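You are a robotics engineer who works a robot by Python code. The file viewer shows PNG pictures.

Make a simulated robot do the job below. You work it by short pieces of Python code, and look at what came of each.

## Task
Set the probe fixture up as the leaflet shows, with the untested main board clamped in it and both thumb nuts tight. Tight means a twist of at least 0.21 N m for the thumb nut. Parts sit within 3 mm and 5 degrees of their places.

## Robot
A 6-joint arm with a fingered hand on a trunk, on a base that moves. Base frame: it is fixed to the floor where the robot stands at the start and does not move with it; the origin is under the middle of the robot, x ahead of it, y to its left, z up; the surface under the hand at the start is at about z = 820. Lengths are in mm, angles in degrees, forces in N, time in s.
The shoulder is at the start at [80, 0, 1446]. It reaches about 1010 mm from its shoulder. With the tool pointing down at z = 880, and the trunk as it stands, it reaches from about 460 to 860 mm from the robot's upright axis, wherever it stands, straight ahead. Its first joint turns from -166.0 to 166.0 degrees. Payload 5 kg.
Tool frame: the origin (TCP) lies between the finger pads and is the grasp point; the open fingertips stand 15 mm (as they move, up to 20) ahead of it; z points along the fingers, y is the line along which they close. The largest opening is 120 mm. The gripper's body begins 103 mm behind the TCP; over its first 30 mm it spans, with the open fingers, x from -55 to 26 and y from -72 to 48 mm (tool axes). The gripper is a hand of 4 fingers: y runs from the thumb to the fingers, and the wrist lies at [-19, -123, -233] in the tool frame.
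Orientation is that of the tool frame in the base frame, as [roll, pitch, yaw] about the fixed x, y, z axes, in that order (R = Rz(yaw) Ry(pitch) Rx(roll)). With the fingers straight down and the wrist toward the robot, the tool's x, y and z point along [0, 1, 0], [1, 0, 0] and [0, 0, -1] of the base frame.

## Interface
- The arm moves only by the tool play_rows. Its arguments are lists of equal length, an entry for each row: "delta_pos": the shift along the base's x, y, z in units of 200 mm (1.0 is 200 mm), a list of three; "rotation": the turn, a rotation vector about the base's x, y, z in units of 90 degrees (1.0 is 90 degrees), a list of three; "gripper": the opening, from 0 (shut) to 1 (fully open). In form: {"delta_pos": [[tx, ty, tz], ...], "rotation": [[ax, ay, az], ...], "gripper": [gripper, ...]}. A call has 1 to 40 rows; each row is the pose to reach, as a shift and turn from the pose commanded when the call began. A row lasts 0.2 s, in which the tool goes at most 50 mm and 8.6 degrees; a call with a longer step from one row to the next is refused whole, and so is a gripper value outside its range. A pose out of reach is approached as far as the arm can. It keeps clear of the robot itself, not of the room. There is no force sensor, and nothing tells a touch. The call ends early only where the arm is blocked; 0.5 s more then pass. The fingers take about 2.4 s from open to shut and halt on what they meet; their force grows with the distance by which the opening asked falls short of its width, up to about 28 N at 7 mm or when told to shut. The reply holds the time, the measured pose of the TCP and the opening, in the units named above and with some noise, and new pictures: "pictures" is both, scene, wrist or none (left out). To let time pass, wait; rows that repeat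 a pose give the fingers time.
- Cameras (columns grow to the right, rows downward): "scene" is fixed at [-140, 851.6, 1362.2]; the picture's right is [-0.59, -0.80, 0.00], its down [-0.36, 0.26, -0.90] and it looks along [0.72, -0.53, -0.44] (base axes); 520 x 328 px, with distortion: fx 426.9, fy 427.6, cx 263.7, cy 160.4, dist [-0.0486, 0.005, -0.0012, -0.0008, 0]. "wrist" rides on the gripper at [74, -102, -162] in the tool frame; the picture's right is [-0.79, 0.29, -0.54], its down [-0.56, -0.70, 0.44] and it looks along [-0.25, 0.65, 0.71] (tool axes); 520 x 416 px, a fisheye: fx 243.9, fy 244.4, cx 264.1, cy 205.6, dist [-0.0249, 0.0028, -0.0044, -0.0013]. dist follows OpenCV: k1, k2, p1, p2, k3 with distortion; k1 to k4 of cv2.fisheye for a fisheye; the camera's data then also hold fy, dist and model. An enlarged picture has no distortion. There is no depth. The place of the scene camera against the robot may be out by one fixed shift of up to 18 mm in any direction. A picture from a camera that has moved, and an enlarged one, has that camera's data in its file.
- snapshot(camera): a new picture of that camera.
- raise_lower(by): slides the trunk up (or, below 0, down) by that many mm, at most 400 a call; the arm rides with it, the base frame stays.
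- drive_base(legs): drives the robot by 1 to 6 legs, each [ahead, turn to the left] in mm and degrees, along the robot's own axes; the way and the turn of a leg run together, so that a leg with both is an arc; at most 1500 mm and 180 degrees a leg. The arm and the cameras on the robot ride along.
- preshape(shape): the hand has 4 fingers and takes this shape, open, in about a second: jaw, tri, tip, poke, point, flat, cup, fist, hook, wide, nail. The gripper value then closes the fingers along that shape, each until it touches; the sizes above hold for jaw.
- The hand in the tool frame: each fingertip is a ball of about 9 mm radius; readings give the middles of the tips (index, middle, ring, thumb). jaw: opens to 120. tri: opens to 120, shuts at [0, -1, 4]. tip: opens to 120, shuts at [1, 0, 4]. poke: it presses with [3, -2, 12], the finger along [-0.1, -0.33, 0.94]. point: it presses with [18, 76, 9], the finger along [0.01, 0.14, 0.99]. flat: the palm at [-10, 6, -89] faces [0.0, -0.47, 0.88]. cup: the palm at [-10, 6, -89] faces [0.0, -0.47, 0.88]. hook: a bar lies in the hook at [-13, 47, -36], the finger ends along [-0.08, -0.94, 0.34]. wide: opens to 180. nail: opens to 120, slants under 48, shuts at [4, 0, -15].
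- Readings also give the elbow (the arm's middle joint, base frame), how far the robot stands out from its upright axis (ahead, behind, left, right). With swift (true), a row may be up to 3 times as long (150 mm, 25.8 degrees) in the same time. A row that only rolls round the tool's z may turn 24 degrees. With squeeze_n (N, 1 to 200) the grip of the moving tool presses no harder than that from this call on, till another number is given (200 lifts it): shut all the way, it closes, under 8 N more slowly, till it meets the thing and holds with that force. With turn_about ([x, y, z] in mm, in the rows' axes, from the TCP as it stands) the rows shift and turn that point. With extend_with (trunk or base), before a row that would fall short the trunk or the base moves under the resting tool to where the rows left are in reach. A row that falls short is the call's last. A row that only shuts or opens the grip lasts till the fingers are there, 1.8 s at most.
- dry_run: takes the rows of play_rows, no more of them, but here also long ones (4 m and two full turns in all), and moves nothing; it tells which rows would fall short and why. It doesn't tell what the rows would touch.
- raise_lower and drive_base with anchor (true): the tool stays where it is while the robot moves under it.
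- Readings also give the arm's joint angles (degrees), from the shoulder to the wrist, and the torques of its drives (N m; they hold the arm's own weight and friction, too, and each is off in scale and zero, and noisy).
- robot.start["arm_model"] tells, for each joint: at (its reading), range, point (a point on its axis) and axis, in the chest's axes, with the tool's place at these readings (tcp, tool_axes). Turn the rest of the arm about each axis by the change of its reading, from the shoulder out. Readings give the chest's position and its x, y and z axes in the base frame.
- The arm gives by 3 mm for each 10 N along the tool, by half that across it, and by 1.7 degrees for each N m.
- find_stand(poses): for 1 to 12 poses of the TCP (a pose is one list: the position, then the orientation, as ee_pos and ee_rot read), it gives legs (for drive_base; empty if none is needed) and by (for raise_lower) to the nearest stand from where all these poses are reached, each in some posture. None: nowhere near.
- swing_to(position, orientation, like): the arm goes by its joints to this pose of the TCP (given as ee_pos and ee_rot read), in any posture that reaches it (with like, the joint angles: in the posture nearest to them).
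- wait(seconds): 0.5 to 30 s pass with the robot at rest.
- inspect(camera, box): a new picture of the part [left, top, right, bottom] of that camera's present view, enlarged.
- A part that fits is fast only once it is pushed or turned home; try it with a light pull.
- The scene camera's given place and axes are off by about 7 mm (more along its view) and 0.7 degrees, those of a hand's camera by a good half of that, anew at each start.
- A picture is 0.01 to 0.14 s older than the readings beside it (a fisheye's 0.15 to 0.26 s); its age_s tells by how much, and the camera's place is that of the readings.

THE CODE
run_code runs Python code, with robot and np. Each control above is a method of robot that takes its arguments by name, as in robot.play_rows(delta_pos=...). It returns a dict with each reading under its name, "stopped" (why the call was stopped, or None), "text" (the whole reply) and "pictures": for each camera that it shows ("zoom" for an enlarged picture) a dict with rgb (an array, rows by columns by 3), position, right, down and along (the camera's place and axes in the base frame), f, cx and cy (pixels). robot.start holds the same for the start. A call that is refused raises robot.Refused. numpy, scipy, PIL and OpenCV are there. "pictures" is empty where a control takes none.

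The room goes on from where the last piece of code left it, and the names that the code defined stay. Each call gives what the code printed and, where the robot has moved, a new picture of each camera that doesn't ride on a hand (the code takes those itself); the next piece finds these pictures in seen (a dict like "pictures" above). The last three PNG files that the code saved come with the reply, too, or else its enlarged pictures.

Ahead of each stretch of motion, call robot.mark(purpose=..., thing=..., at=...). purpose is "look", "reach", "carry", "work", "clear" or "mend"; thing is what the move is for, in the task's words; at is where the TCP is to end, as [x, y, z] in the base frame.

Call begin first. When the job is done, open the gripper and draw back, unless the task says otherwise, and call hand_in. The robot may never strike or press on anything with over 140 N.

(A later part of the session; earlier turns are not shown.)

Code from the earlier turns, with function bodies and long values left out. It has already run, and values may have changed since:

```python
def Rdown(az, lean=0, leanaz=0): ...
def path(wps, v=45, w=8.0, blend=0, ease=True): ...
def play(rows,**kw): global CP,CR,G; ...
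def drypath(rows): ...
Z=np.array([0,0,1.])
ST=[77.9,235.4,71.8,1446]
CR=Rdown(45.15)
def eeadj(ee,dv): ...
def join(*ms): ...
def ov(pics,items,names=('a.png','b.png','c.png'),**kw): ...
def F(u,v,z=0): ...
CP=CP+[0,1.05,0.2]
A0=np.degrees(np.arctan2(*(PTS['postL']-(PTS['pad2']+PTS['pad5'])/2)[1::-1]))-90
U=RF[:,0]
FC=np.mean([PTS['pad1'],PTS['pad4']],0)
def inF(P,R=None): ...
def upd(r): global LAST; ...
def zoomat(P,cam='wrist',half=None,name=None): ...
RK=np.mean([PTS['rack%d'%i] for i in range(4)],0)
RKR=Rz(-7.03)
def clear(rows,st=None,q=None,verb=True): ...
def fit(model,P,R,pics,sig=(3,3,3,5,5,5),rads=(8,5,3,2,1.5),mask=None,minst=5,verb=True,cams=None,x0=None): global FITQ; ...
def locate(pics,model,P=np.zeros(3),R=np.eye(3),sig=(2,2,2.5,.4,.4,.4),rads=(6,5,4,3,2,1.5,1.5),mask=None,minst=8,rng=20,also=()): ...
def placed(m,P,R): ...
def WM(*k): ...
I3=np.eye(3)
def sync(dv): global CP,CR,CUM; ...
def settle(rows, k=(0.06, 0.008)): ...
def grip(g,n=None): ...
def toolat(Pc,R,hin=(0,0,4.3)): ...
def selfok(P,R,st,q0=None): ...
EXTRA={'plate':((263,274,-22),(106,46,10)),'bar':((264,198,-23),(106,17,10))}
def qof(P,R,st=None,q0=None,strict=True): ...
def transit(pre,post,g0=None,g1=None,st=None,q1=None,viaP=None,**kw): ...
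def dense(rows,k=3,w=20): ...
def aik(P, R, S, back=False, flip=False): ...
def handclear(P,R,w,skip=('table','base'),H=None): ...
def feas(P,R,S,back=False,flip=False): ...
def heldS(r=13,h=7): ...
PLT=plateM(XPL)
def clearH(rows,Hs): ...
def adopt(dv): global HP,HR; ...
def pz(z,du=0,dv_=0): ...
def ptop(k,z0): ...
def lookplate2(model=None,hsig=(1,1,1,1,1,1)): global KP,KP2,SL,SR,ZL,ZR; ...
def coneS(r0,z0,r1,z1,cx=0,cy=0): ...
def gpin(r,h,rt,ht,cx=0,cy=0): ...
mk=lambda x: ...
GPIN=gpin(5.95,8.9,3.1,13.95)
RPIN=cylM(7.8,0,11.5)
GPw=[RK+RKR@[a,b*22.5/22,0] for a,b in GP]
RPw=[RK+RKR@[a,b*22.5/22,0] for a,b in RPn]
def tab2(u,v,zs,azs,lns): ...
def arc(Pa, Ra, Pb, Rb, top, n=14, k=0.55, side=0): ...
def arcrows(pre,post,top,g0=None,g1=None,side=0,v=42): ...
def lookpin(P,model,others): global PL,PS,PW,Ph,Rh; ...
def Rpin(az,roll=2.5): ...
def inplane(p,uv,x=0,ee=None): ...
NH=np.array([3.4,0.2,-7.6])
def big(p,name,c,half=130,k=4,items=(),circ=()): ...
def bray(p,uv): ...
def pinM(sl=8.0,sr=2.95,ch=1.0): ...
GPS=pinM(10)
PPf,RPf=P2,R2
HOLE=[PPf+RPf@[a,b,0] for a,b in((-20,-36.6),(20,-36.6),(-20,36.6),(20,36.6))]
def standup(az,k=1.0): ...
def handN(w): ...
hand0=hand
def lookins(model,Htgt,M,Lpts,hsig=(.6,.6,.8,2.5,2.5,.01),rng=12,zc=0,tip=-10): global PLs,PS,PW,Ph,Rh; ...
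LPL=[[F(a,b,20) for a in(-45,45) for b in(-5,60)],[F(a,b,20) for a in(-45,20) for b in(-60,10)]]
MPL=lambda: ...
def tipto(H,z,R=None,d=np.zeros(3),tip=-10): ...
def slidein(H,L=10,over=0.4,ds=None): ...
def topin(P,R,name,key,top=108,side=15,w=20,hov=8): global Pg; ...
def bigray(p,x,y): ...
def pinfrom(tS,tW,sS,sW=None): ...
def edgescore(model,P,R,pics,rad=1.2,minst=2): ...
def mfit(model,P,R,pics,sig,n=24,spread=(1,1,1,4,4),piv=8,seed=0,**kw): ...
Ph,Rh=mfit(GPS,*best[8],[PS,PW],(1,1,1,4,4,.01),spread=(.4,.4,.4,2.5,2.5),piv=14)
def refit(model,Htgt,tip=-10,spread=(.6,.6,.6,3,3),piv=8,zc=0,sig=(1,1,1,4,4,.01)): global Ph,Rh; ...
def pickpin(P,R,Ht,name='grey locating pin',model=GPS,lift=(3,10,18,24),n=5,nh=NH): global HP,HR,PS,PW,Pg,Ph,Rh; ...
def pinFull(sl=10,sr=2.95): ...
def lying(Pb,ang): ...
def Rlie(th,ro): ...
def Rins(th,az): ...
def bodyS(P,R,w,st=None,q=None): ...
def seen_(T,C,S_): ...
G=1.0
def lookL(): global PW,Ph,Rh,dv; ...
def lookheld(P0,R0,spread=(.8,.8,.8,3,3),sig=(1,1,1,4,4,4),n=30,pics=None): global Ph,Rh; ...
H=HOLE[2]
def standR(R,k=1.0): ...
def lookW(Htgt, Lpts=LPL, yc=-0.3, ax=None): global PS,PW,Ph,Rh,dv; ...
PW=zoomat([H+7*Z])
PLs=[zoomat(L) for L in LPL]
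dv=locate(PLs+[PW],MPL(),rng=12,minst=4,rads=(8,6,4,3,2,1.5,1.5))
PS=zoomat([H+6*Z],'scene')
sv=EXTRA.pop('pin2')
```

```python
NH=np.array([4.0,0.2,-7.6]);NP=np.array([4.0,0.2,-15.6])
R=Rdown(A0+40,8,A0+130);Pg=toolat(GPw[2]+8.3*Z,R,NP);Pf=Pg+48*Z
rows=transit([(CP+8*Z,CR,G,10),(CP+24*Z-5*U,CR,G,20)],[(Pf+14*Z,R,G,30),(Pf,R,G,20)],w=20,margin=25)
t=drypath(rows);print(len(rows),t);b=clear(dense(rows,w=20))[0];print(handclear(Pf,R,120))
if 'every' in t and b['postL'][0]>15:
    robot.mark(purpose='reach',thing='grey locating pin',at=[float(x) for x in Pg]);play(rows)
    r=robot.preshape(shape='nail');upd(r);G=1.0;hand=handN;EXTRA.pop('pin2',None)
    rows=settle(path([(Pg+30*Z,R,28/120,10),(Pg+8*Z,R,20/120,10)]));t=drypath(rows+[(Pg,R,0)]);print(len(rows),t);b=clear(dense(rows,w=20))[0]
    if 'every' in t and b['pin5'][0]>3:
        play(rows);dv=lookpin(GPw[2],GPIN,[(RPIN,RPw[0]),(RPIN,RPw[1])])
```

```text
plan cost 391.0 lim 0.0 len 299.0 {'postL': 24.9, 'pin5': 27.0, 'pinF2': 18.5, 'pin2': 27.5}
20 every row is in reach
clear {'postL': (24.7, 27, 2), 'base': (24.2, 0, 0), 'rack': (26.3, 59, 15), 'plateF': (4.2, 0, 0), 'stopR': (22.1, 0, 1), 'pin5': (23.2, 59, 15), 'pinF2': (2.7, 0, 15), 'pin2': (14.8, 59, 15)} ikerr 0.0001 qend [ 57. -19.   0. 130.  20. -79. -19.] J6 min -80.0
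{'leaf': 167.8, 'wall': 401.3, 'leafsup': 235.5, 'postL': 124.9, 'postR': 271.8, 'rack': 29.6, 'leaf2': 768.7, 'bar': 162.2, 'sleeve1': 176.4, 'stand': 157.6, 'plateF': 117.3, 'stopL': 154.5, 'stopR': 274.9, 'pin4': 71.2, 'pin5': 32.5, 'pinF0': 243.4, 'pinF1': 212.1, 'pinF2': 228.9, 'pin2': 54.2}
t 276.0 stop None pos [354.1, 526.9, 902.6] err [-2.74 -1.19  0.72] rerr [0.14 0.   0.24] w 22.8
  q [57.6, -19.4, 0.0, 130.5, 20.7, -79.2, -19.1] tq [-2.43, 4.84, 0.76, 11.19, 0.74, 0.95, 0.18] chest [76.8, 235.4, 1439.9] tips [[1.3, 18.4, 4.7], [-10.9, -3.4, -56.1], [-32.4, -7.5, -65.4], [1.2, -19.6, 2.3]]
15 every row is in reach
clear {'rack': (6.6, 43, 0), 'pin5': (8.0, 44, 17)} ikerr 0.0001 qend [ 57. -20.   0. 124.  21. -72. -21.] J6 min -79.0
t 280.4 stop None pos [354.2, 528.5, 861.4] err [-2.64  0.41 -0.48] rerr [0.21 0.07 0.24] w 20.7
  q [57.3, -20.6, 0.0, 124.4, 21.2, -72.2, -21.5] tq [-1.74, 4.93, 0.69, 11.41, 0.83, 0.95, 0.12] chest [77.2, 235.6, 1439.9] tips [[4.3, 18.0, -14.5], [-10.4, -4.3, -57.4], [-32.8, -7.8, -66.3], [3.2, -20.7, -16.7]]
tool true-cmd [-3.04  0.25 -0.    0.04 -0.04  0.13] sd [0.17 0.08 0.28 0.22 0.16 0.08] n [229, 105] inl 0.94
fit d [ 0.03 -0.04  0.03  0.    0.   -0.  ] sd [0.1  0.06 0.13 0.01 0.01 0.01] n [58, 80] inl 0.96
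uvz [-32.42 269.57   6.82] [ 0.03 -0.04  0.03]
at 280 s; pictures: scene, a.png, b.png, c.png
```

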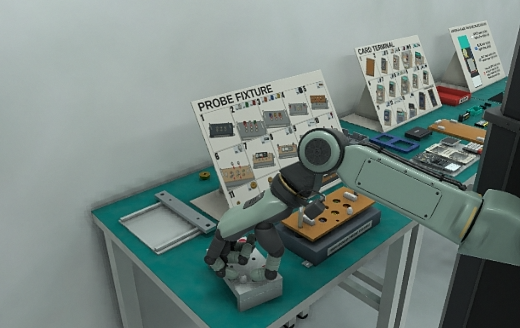

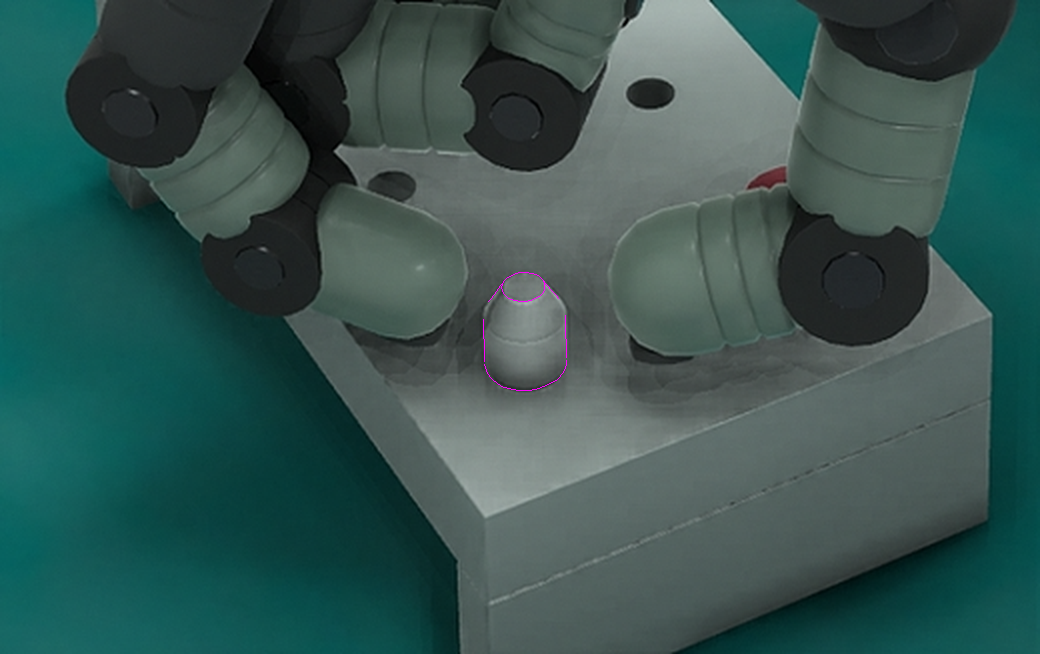

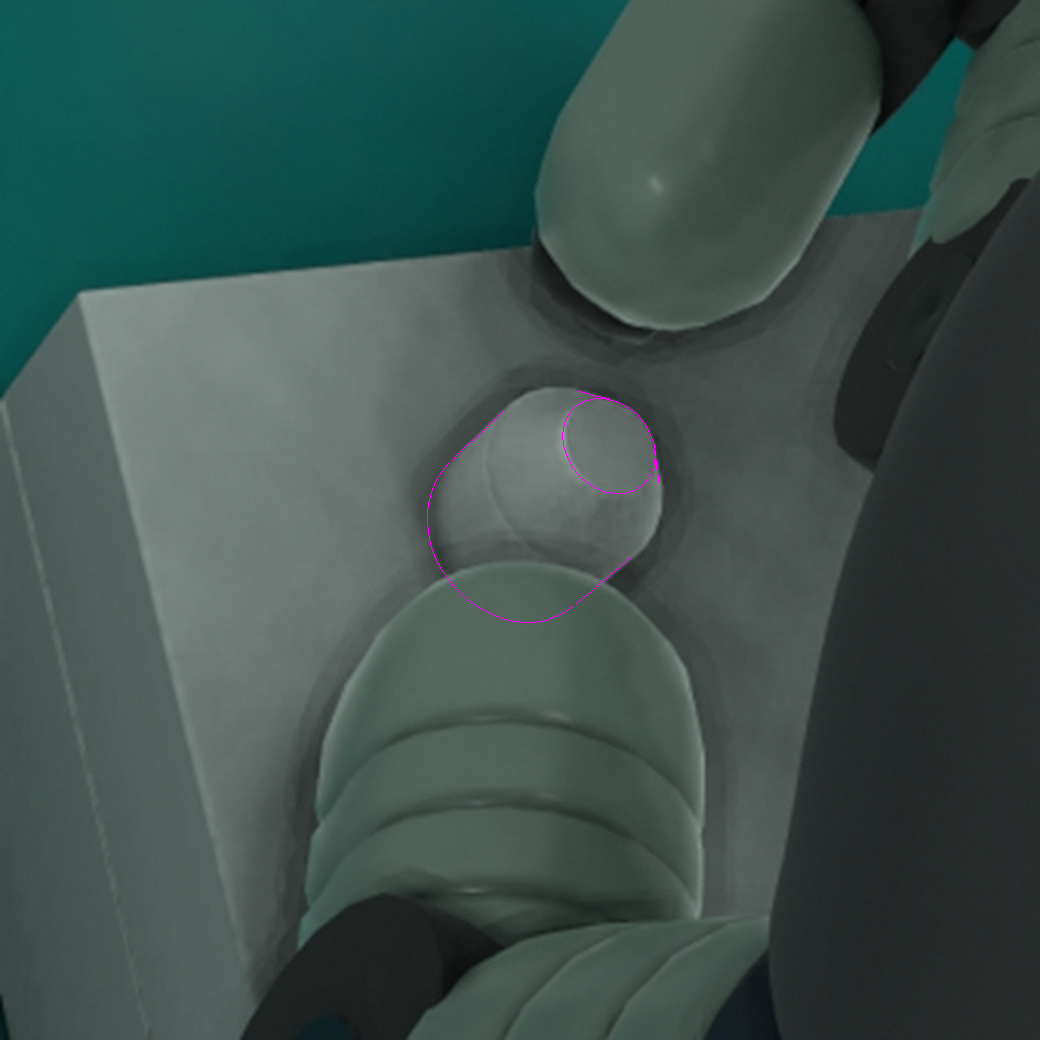

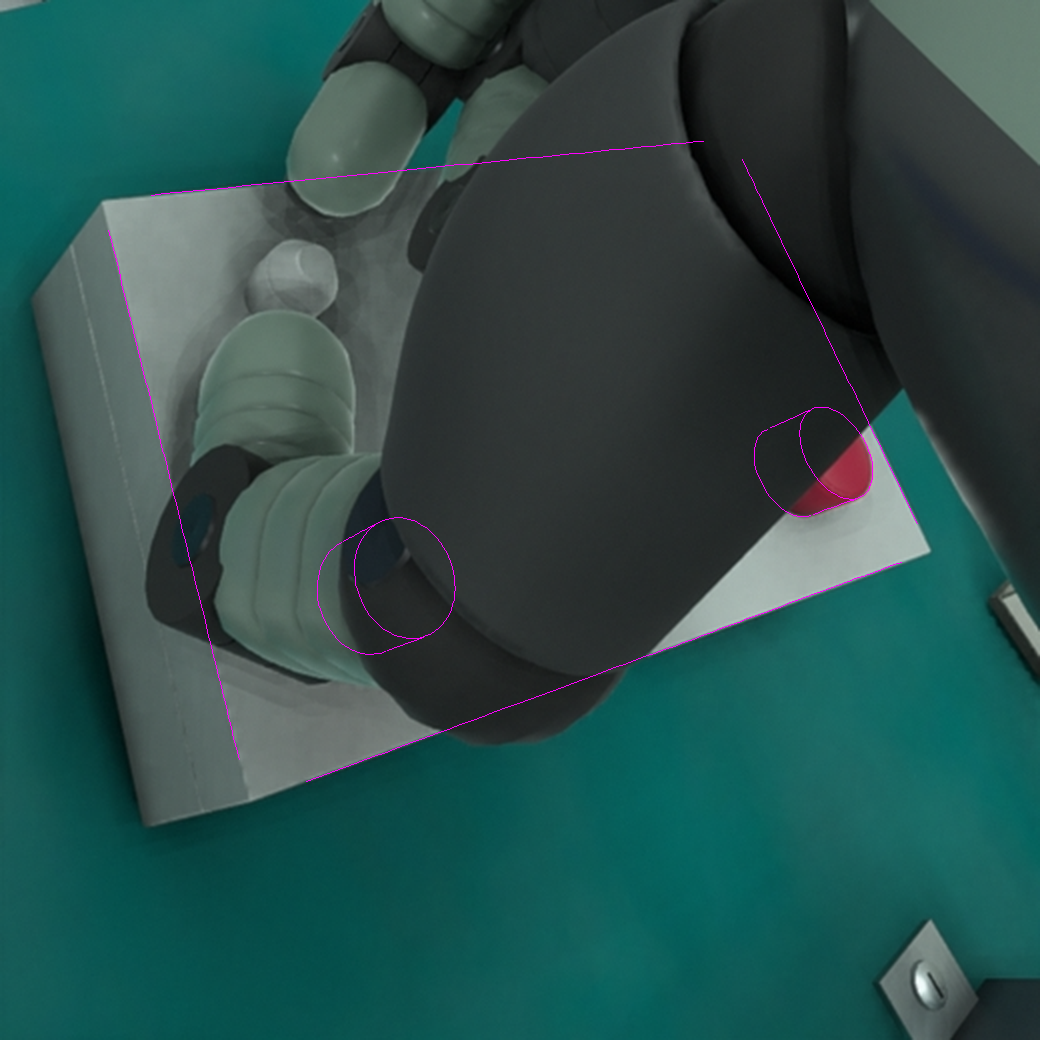

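```python
sync(dv);Pp=np.r_[Ph[:2],RK[2]];Pg=toolat(Pp+8.2*Z,R,NP);c0=CP.copy()
Pa=Pg+np.r_[0.2*(c0-Pg)[:2],0]
play(settle([(Pa+3*Z,R,G),(Pa+0.6*Z,R,G),(Pa+0.1*Z,R,G)]))
dv=lookpin(GPw[2],GPIN,[(RPIN,RPw[0]),(RPIN,RPw[1])]);Pe,Re=eeadj((CP,CR),dv);print('pin at 8 mm in tool',Re.T@(Ph+8*Z-Pe))
```

```text
t 281.5 stop None pos [357.0, 527.2, 853.9] err [ 0.74 -0.9   0.02] rerr [0.21 0.07 0.24] w 20.8
  q [57.8, -20.5, 0.0, 123.0, 21.6, -71.1, -22.4] tq [-1.86, 4.81, 0.72, 11.29, 0.82, 0.87, 0.14] chest [77.3, 235.5, 1439.9] tips [[4.4, 19.1, -15.0], [-11.8, -3.9, -55.3], [-32.7, -7.7, -65.2], [3.3, -19.9, -17.8]]
tool true-cmd [ 0.1  -0.82  0.22  0.05 -0.03  0.12] sd [0.18 0.08 0.27 0.22 0.16 0.08] n [244, 115] inl 0.91
fit d [ 0.07 -0.09  0.01 -0.    0.   -0.  ] sd [0.1  0.06 0.13 0.01 0.01 0.01] n [69, 79] inl 0.88
uvz [-32.38 269.53   6.8 ] [ 0.07 -0.09  0.01]
pin at 8 mm in tool [  4.03   1.13 -15.08]
at 282 s; pictures: scene, a.png, b.png, c.png
```

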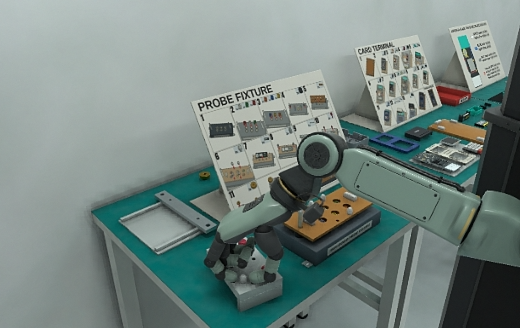

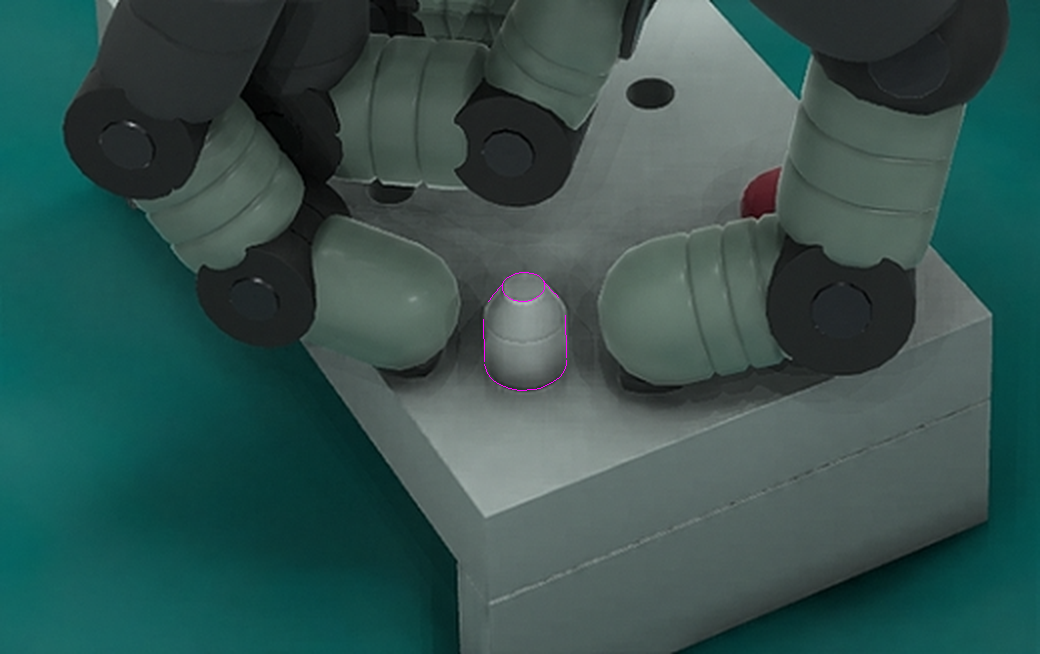

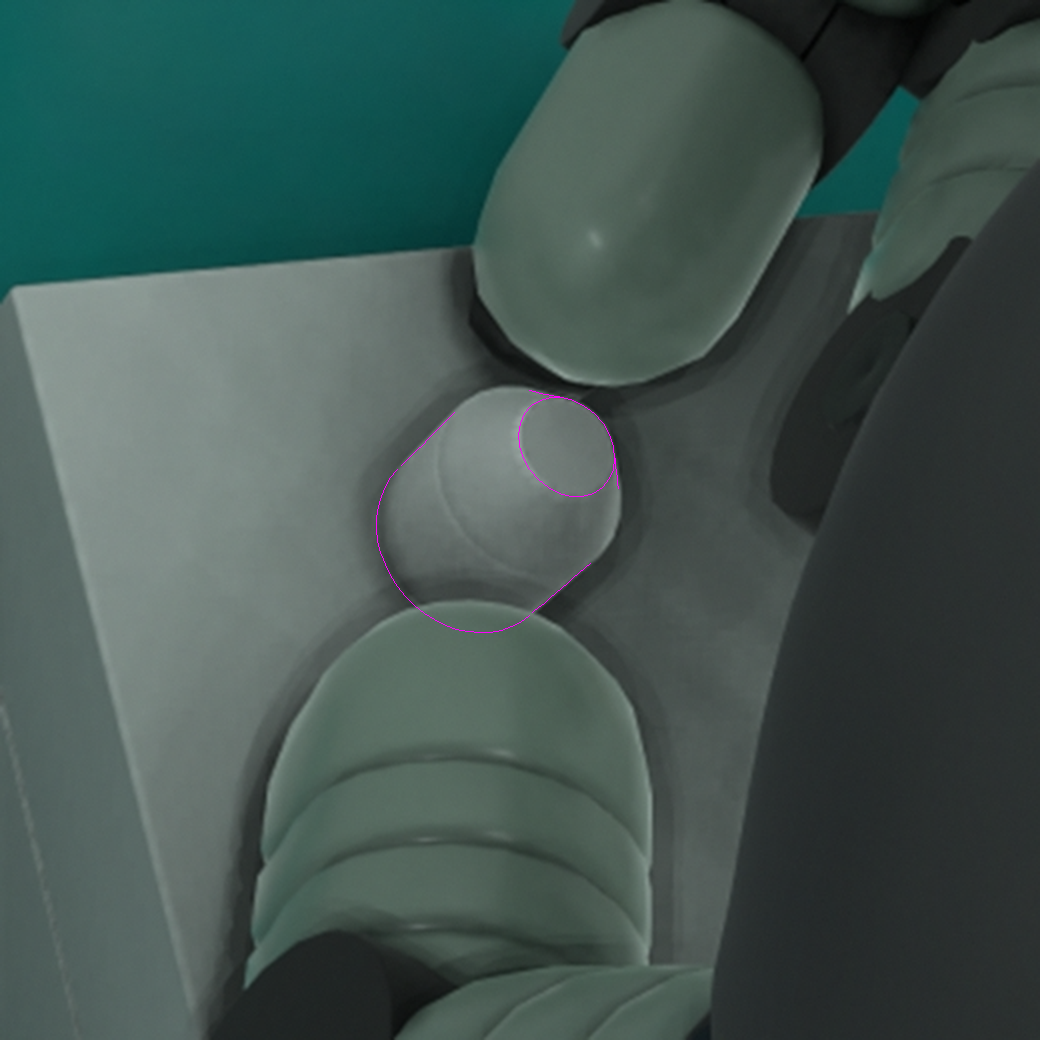

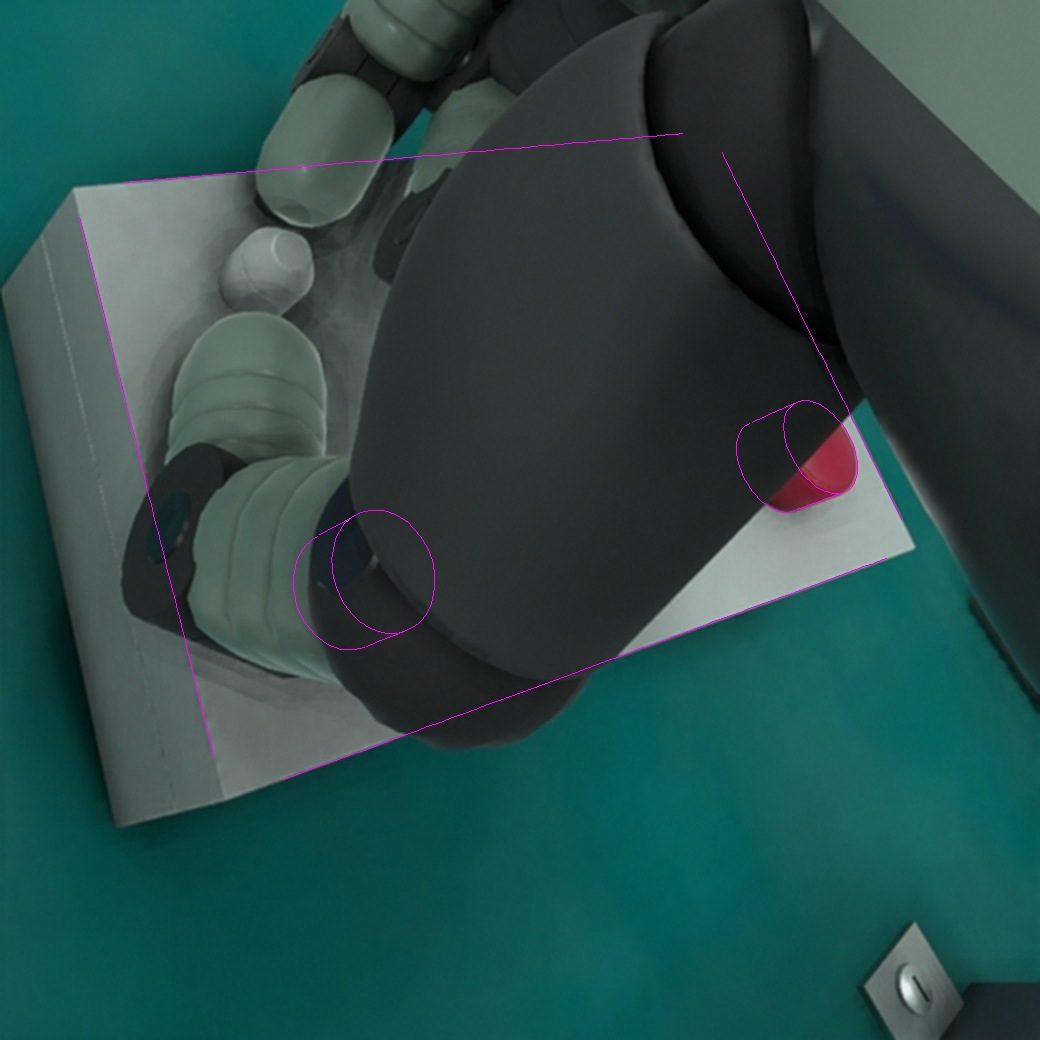

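```python
sync(dv);Pb=CP+0.5*R[:,1]-0.7*Z;play([(Pb,R,G)]);r=grip(0,3.5)
if 8<r['gripper_width']<14:
    robot.mark(purpose='carry',thing='grey locating pin',at=[float(x) for x in HOLE[3]])
    play(settle([(Pb+d*Z,R,0) for d in (3,10,18,24)]))
    P=CP+CR@NP-8*Z;PS=zoomat([P],'scene');PW=zoomat([P]);PL=zoomat([RK+RKR@[a,b,0] for a in(-70,70) for b in(-42,42)])
    dv=locate([PL],join(WM('rack'),placed(RPIN,RPw[0],I3)),rng=14,minst=3,rads=(8,6,4,3,2,1.5,1.5),also=[PW],sig=(1,1,1,.2,.2,.2));sync(dv)
    Ph,Rh=mfit(GPS,P+dv[:3],I3,[PS,PW],(1.5,1.5,1.5,5,5,.01),n=60,spread=(1,1,1.3,5,5))
    Ph,Rh=mfit(GPS,Ph,Rh,[PS,PW],(1,1,1,4,4,.01),n=20,spread=(.4,.4,.4,2,2))
    it=[(GPS,Ph,Rh)];big(PS,'a.png',P,87,6,it);big(PW,'b.png',P,174,3,it);print('at 8 mm',CR.T@(Ph+8*Rh[:,2]-CP))
```

```text
t 282.0 stop None pos [356.1, 527.7, 853.1] err [-0.6   0.06 -0.3 ] rerr [0.21 0.07 0.24] w 20.8
  q [57.7, -20.4, 0.0, 122.9, 21.5, -71.1, -22.3] tq [-1.99, 5.9, 0.79, 11.02, 0.78, 0.84, 0.19] chest [77.2, 235.5, 1439.9] tips [[4.4, 19.1, -15.0], [-11.8, -3.9, -55.3], [-32.7, -7.7, -65.2], [3.3, -19.9, -17.8]]
t 282.9 stop None pos [356.2, 527.8, 853.5] err [-0.5   0.16  0.1 ] rerr [0.21 0.07 0.24] w 9.0
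  q [57.7, -20.3, 0.0, 122.9, 21.5, -71.2, -22.3] tq [-1.78, 5.18, 0.77, 10.86, 0.71, 0.69, 0.1] chest [77.2, 235.5, 1439.9] tips [[5.3, 12.0, -13.9], [-11.8, -3.9, -55.3], [-32.7, -7.7, -65.2], [3.4, -16.0, -17.1]]
t 284.3 stop None pos [357.3, 527.0, 876.4] err [ 0.6  -0.64 -1.  ] rerr [0.28 0.01 0.23] w 7.9
  q [57.8, -20.0, 0.0, 126.6, 21.1, -75.0, -20.8] tq [-1.87, 6.02, 0.72, 11.32, 0.84, 0.86, 0.16] chest [77.2, 235.5, 1439.9] tips [[4.8, 11.9, -15.1], [-11.5, -4.4, -63.1], [-33.6, -7.0, -72.0], [3.4, -16.0, -17.1]]
tool true-cmd [-0.19 -0.36 -0.25 -0.02  0.01  0.11] sd [0.18 0.12 0.36 0.18 0.15 0.09] n [165] inl 0.98
613.41 [ 3.4  -1.36 -7.98] [  7.7  -3.  -56.7]
525.69 [ 3.03 -0.88 -6.71] [  6.7  -1.6 -56.9]
521.13 [ 2.52 -0.92 -7.59] [  9.6  -3.4 -56.4]
511.75 [ 3.88 -1.1  -8.22] [  7.   -3.2 -56.8]
613.02 [ 3.36 -1.3  -7.95] [  8.   -3.2 -56.7]
606.49 [ 3.49 -1.52 -8.08] [  7.1  -2.8 -56.8]
605.39 [ 3.4  -1.33 -7.85] [  7.   -3.  -56.8]
604.6 [ 3.41 -1.34 -7.79] [  6.8  -2.9 -56.8]
at 8 mm [  4.47  -1.74 -15.85]
at 284 s; pictures: scene, a.png, b.png
```

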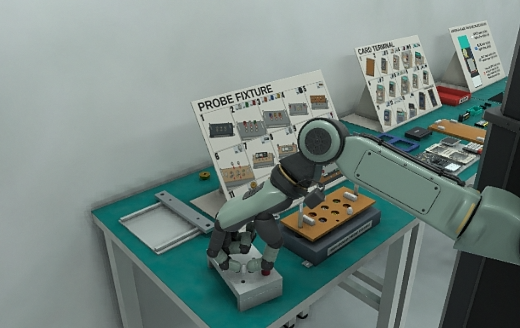

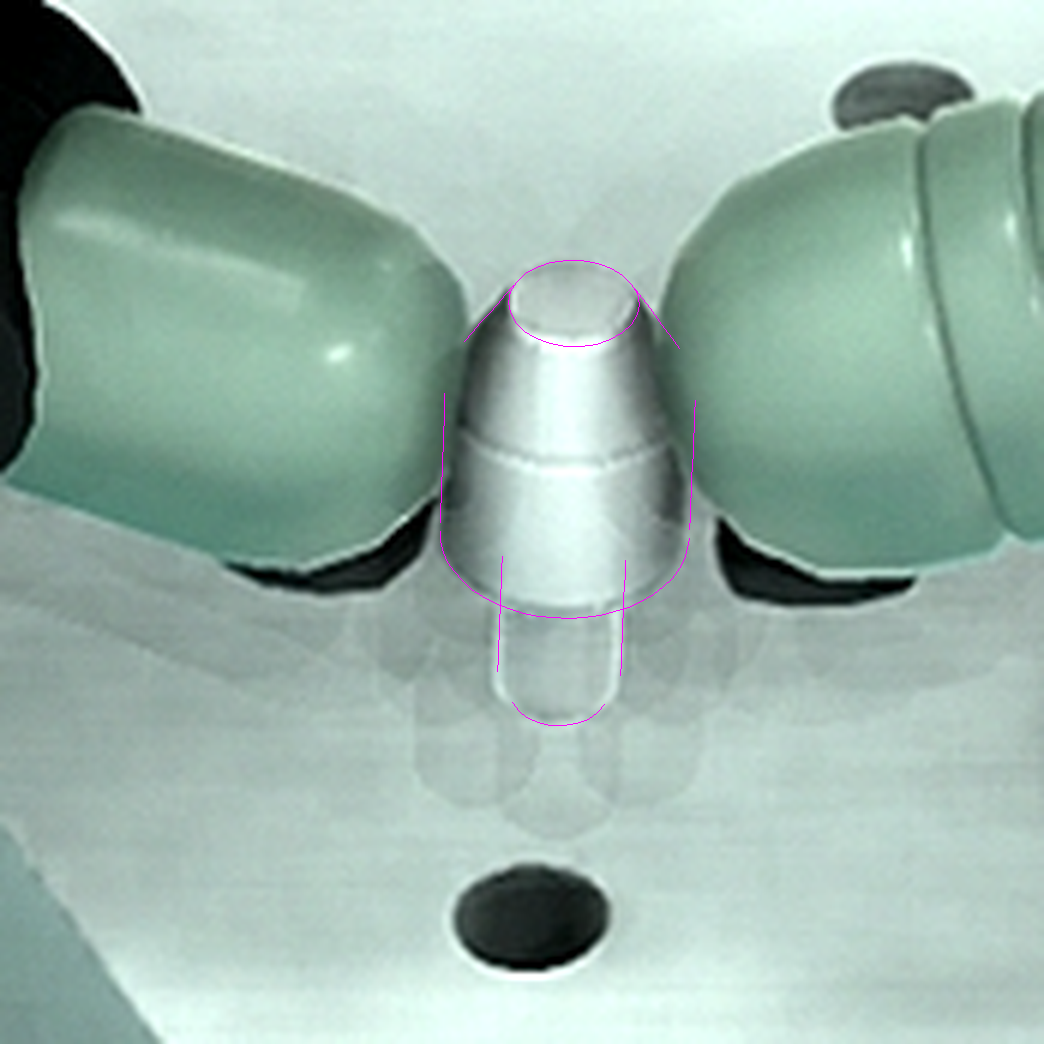

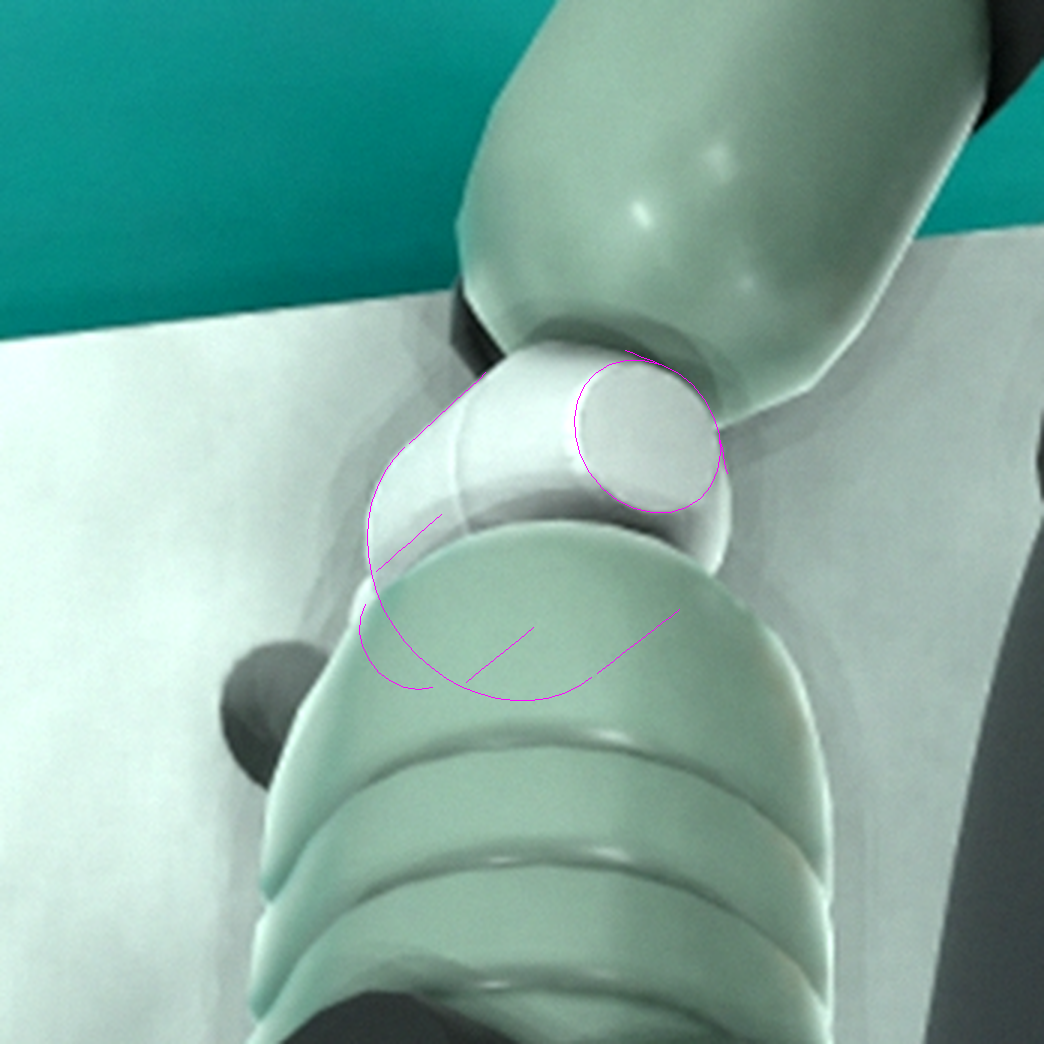

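```python
HP=CR.T@(Ph-CP);HR=CR.T@Rh;H=HOLE[3]
for az in (0,5,10,15,20):
    R3=standup(az,0.9);Pf=H-R3@HP;print(az,feas(Pf,R3,[ST]).round(),qof(Pf,R3).round(),{k:v for k,v in handclear(Pf,R3,20).items() if v<25})
R3=standup(10,0.9);P3=H+13.5*Z-R3@HP
rows=arcrows([],[(P3+20*Z,R3,0,25),(P3,R3,0,12)],FC[2]+108,side=15);t=drypath(rows+[(P3-13*Z,R3,0)]);print(len(rows),t);D=dense(rows,w=14);b=clear(D)[0];c=clearH(D,heldS(9,-3));print(c)
if 'every' in t and b['postL'][0]>14 and c.get('postL',(99,))[0]>10 and b['pinF2'][0]>8:
    play(rows);dv=lookins(GPS,H,MPL(),LPL);refit(GPS,H)
```

```text
0 [12.] [108. -25.   0. 129.  24. -79. -31.] {'plateF': -2.9, 'pinF0': 18.1, 'pinF1': 10.8, 'pinF2': 6.8}
5 [11.] [109. -23.   0. 128.  26. -82. -36.] {'plateF': -2.9, 'pinF0': 15.6, 'pinF1': 10.9, 'pinF2': 7.4}
10 [10.] [110. -22.   0. 127.  29. -85. -41.] {'plateF': -2.9, 'pinF0': 13.6, 'pinF1': 11.3, 'pinF2': 8.6}
15 [9.] [111. -20.   0. 126.  30. -88. -46.] {'plateF': -2.9, 'stopL': 23.6, 'pinF0': 12.4, 'pinF1': 12.5, 'pinF2': 10.4}
20 [8.] [112. -19.   0. 125.  32. -91. -50.] {'plateF': -2.9, 'stopL': 20.0, 'pinF0': 12.6, 'pinF1': 13.7, 'pinF2': 12.4}
13 every row is in reach
clear {'postL': (24.0, 18, 0), 'rack': (27.9, 0, 0), 'plateF': (10.7, 38, 0), 'pin5': (22.9, 0, 17), 'pinF0': (25.4, 38, 49), 'pinF1': (20.1, 38, 4), 'pinF2': (21.4, 38, 54)} ikerr 0.0001 qend [110. -21.   0. 129.  29. -87. -40.] J6 min -96.0
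{'postL': (26.2, 17), 'base': (21.6, 38), 'rack': (18.0, 0), 'plateF': (1.6, 38), 'pin5': (28.2, 0), 'pinF2': (24.9, 30)}
t 287.3 stop None pos [379.8, 277.5, 880.2] err [ 1.03 -0.52  0.18] rerr [ 0.34 -0.07 -0.08] w 5.9
  q [110.3, -21.1, 0.0, 128.9, 28.6, -87.2, -39.8] tq [-1.87, 4.07, 0.7, 10.76, 1.06, 0.57, 0.18] chest [77.2, 235.6, 1439.9] tips [[5.0, 10.8, -14.9], [-10.9, -4.3, -63.0], [-33.6, -7.0, -72.0], [2.7, -15.8, -15.8]]
tool true-cmd [ 2.5  -0.2  -1.13  0.14  0.06 -0.24] sd [0.12 0.05 0.23 0.09 0.11 0.06] n [431, 201, 179] inl 0.95
by hand pose: tip [ 2.56 -0.58  2.38] axis [-0.4  0.6]
fit d [ 0.06  0.17 -0.69 -0.06  2.3  -0.  ] sd [0.19 0.09 0.26 0.56 0.91 0.01] n [80, 66] inl 0.72
seen: tip [ 2.24 -0.39  1.7 ] base [ 2.56 -0.32 11.69] axis [1.9 0.4]
764.16 [ 2.42  1.19 -6.06] [  6.4   0.3 -56.9]
757.09 [ 2.41  1.17 -6.05] [  6.5   0.5 -56.9]
745.68 [ 2.48  1.1  -6.06] [  6.1   0.7 -57. ]
742.59 [ 1.97  1.38 -5.85] [  7.6   0.2 -56.8]
seen: tip [ 1.91 -0.23  1.4 ] base [ 2.48 -0.26 11.39] axis [ 3.2 -0.2]
at 287 s; pictures: scene, a.png, b.png
```

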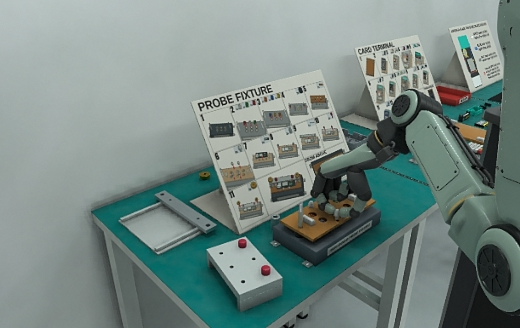

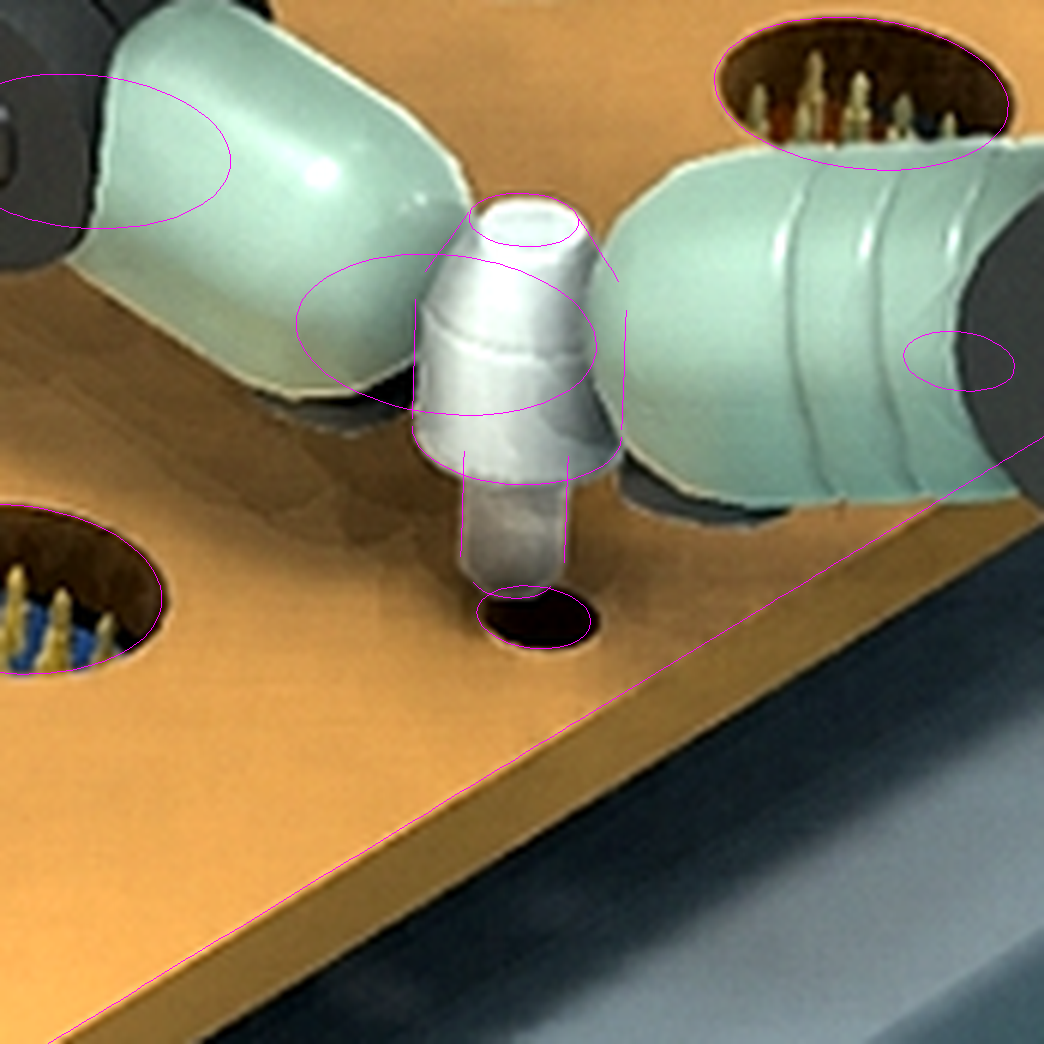

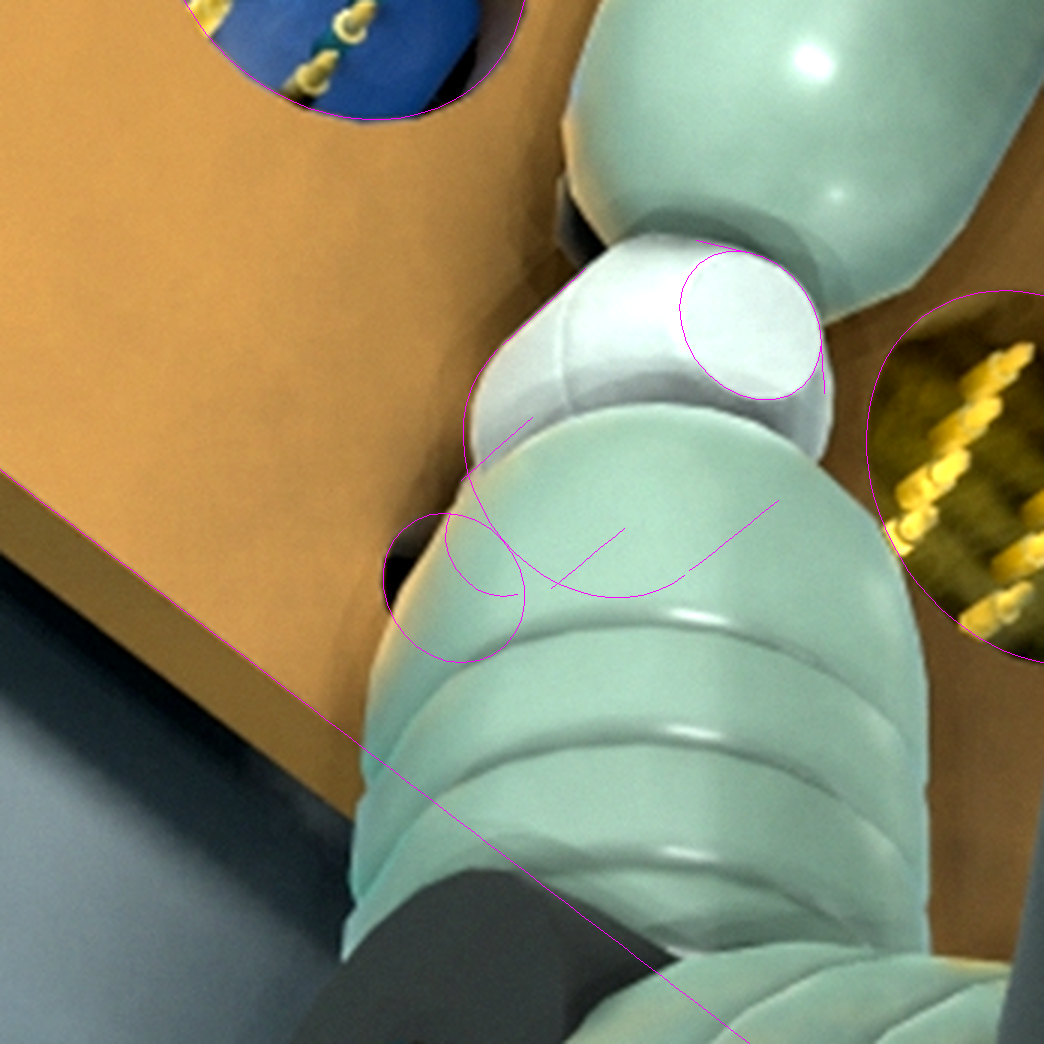

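```python
S1=zoomat([F(-30,40,20),F(0,60,20)],'scene');S2=zoomat([F(-45,105,20),F(0,92,20)],'scene');S3=zoomat([F(-45,-105,20)],'scene')
P2,R2=fit(PLT,PPf,RPf,[S1,S2,S3],sig=(1,1,.02,.01,.01,.5),minst=5,rads=(4,3,2,1.5));print(inF(P2,R2),inF(PPf,RPf))
HOLE=[P2+R2@(RPf.T@(h-PPf)) for h in HOLE];PPf,RPf=P2,R2;H=HOLE[3];P0_,R0_=Ph,Rh
dv=lookins(GPS,H,MPL(),LPL);Ph,Rh=P0_,R0_;refit(GPS,H,spread=(.4,.4,.4,2,2))
```

```text
fit d [-0.27 -0.11  0.   -0.   -0.    0.05] sd [0.05 0.05 0.02 0.01 0.01 0.04] n [670, 525, 248] inl 0.98
uvz [-0.11 -0.91 20.1 ] rot [-0.02 -0.03 89.92] uvz [ 0.18 -0.82 20.1 ] rot [-0.02 -0.03 89.86]
tool true-cmd [ 2.23 -0.34 -1.14  0.14  0.05 -0.19] sd [0.12 0.05 0.23 0.09 0.11 0.06] n [431, 200, 180] inl 0.96
by hand pose: tip [ 2.57 -0.58  2.36] axis [-0.4  0.6]
fit d [ 0.29  0.16 -0.91  0.09  1.91  0.  ] sd [0.18 0.08 0.24 0.53 0.89 0.01] n [86, 67] inl 0.84
seen: tip [ 2.54 -0.4   1.46] base [ 2.8  -0.34 11.46] axis [1.5 0.3]
819.64 [ 2.18  1.22 -5.87] [  6.8  -0.6 -56.9]
819.04 [ 2.15  1.25 -5.8 ] [  6.8  -0.5 -56.9]
816.3 [ 2.2   1.2  -5.82] [  6.6  -0.3 -56.9]
815.38 [ 2.01  1.31 -5.83] [  7.5  -0.8 -56.8]
seen: tip [ 2.43 -0.36  1.18] base [ 2.83 -0.35 11.17] axis [2.3 0.1]
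at 287 s; pictures: a.png, b.png
```

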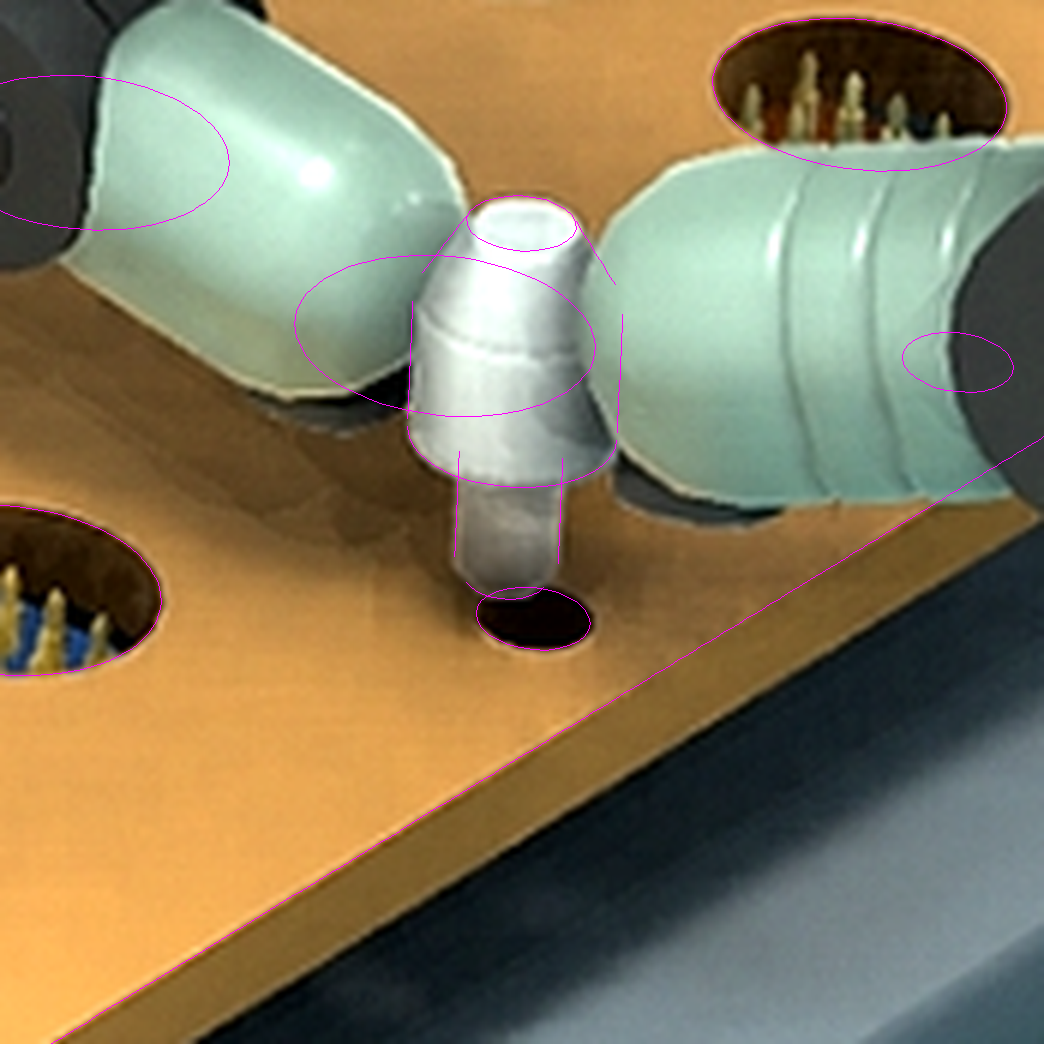

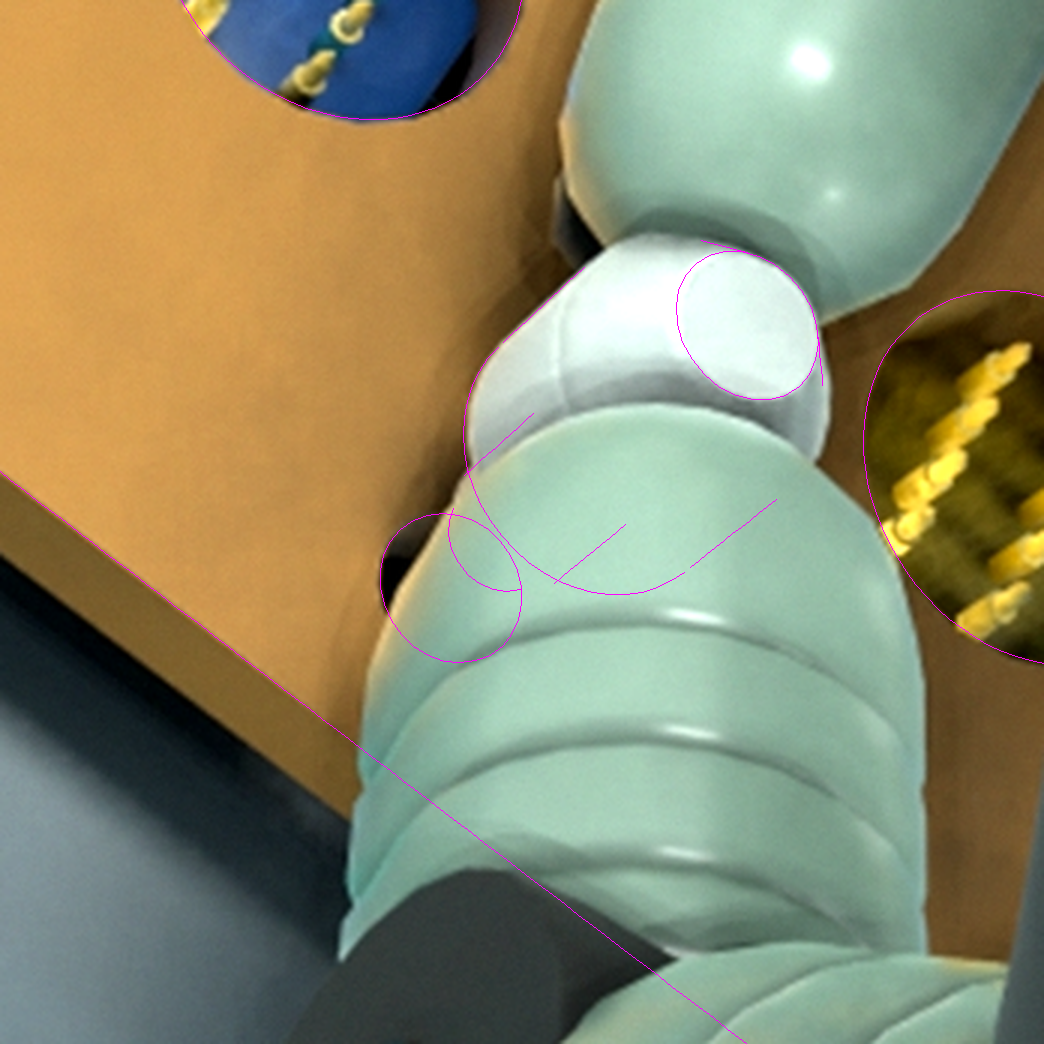

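```python
adopt(dv);play(settle([tipto(H,0.6,d=0.15*U)],k=(0.08,)))
dv=lookins(GPS,H,MPL(),LPL);refit(GPS,H,spread=(.4,.4,.4,2,2))
```

```text
t 287.7 stop None pos [378.1, 278.4, 879.3] err [-0.59  0.59  1.  ] rerr [ 0.11 -0.15  0.11] w 5.8
  q [110.5, -21.4, 0.0, 128.9, 28.7, -87.0, -40.1] tq [-1.46, 4.14, 0.83, 10.7, 1.15, 0.65, 0.08] chest [77.1, 235.6, 1439.9] tips [[5.0, 10.8, -14.9], [-10.9, -4.3, -63.0], [-33.6, -7.0, -72.0], [2.7, -15.8, -15.8]]
tool true-cmd [ 1.74  0.23  0.27 -0.07  0.07 -0.06] sd [0.12 0.05 0.22 0.09 0.1  0.06] n [436, 225, 180] inl 0.96
by hand pose: tip [1.9  0.05 0.87] axis [2.4 0.1]
fit d [-0.17 -0.09 -0.57 -0.33 -0.26  0.  ] sd [0.29 0.09 0.37 0.5  1.07 0.01] n [39, 67] inl 0.75
seen: tip [ 1.76 -0.08  0.3 ] base [ 2.13  0.   10.29] axis [2.1 0.5]
650.5 [ 2.85 -0.12 -6.23] [  6.8   3.7 -56.8]
635.11 [ 2.51  0.32 -5.79] [  7.3   3.  -56.8]
600.99 [ 3.    0.27 -6.04] [  6.8   2.4 -56.8]
594.77 [ 3.06  0.1  -6.13] [  6.1   3.4 -56.9]
seen: tip [ 0.2  -0.31  0.03] base [ 1.34 -0.2   9.96] axis [6.5 0.6]
at 288 s; pictures: scene, a.png, b.png
```

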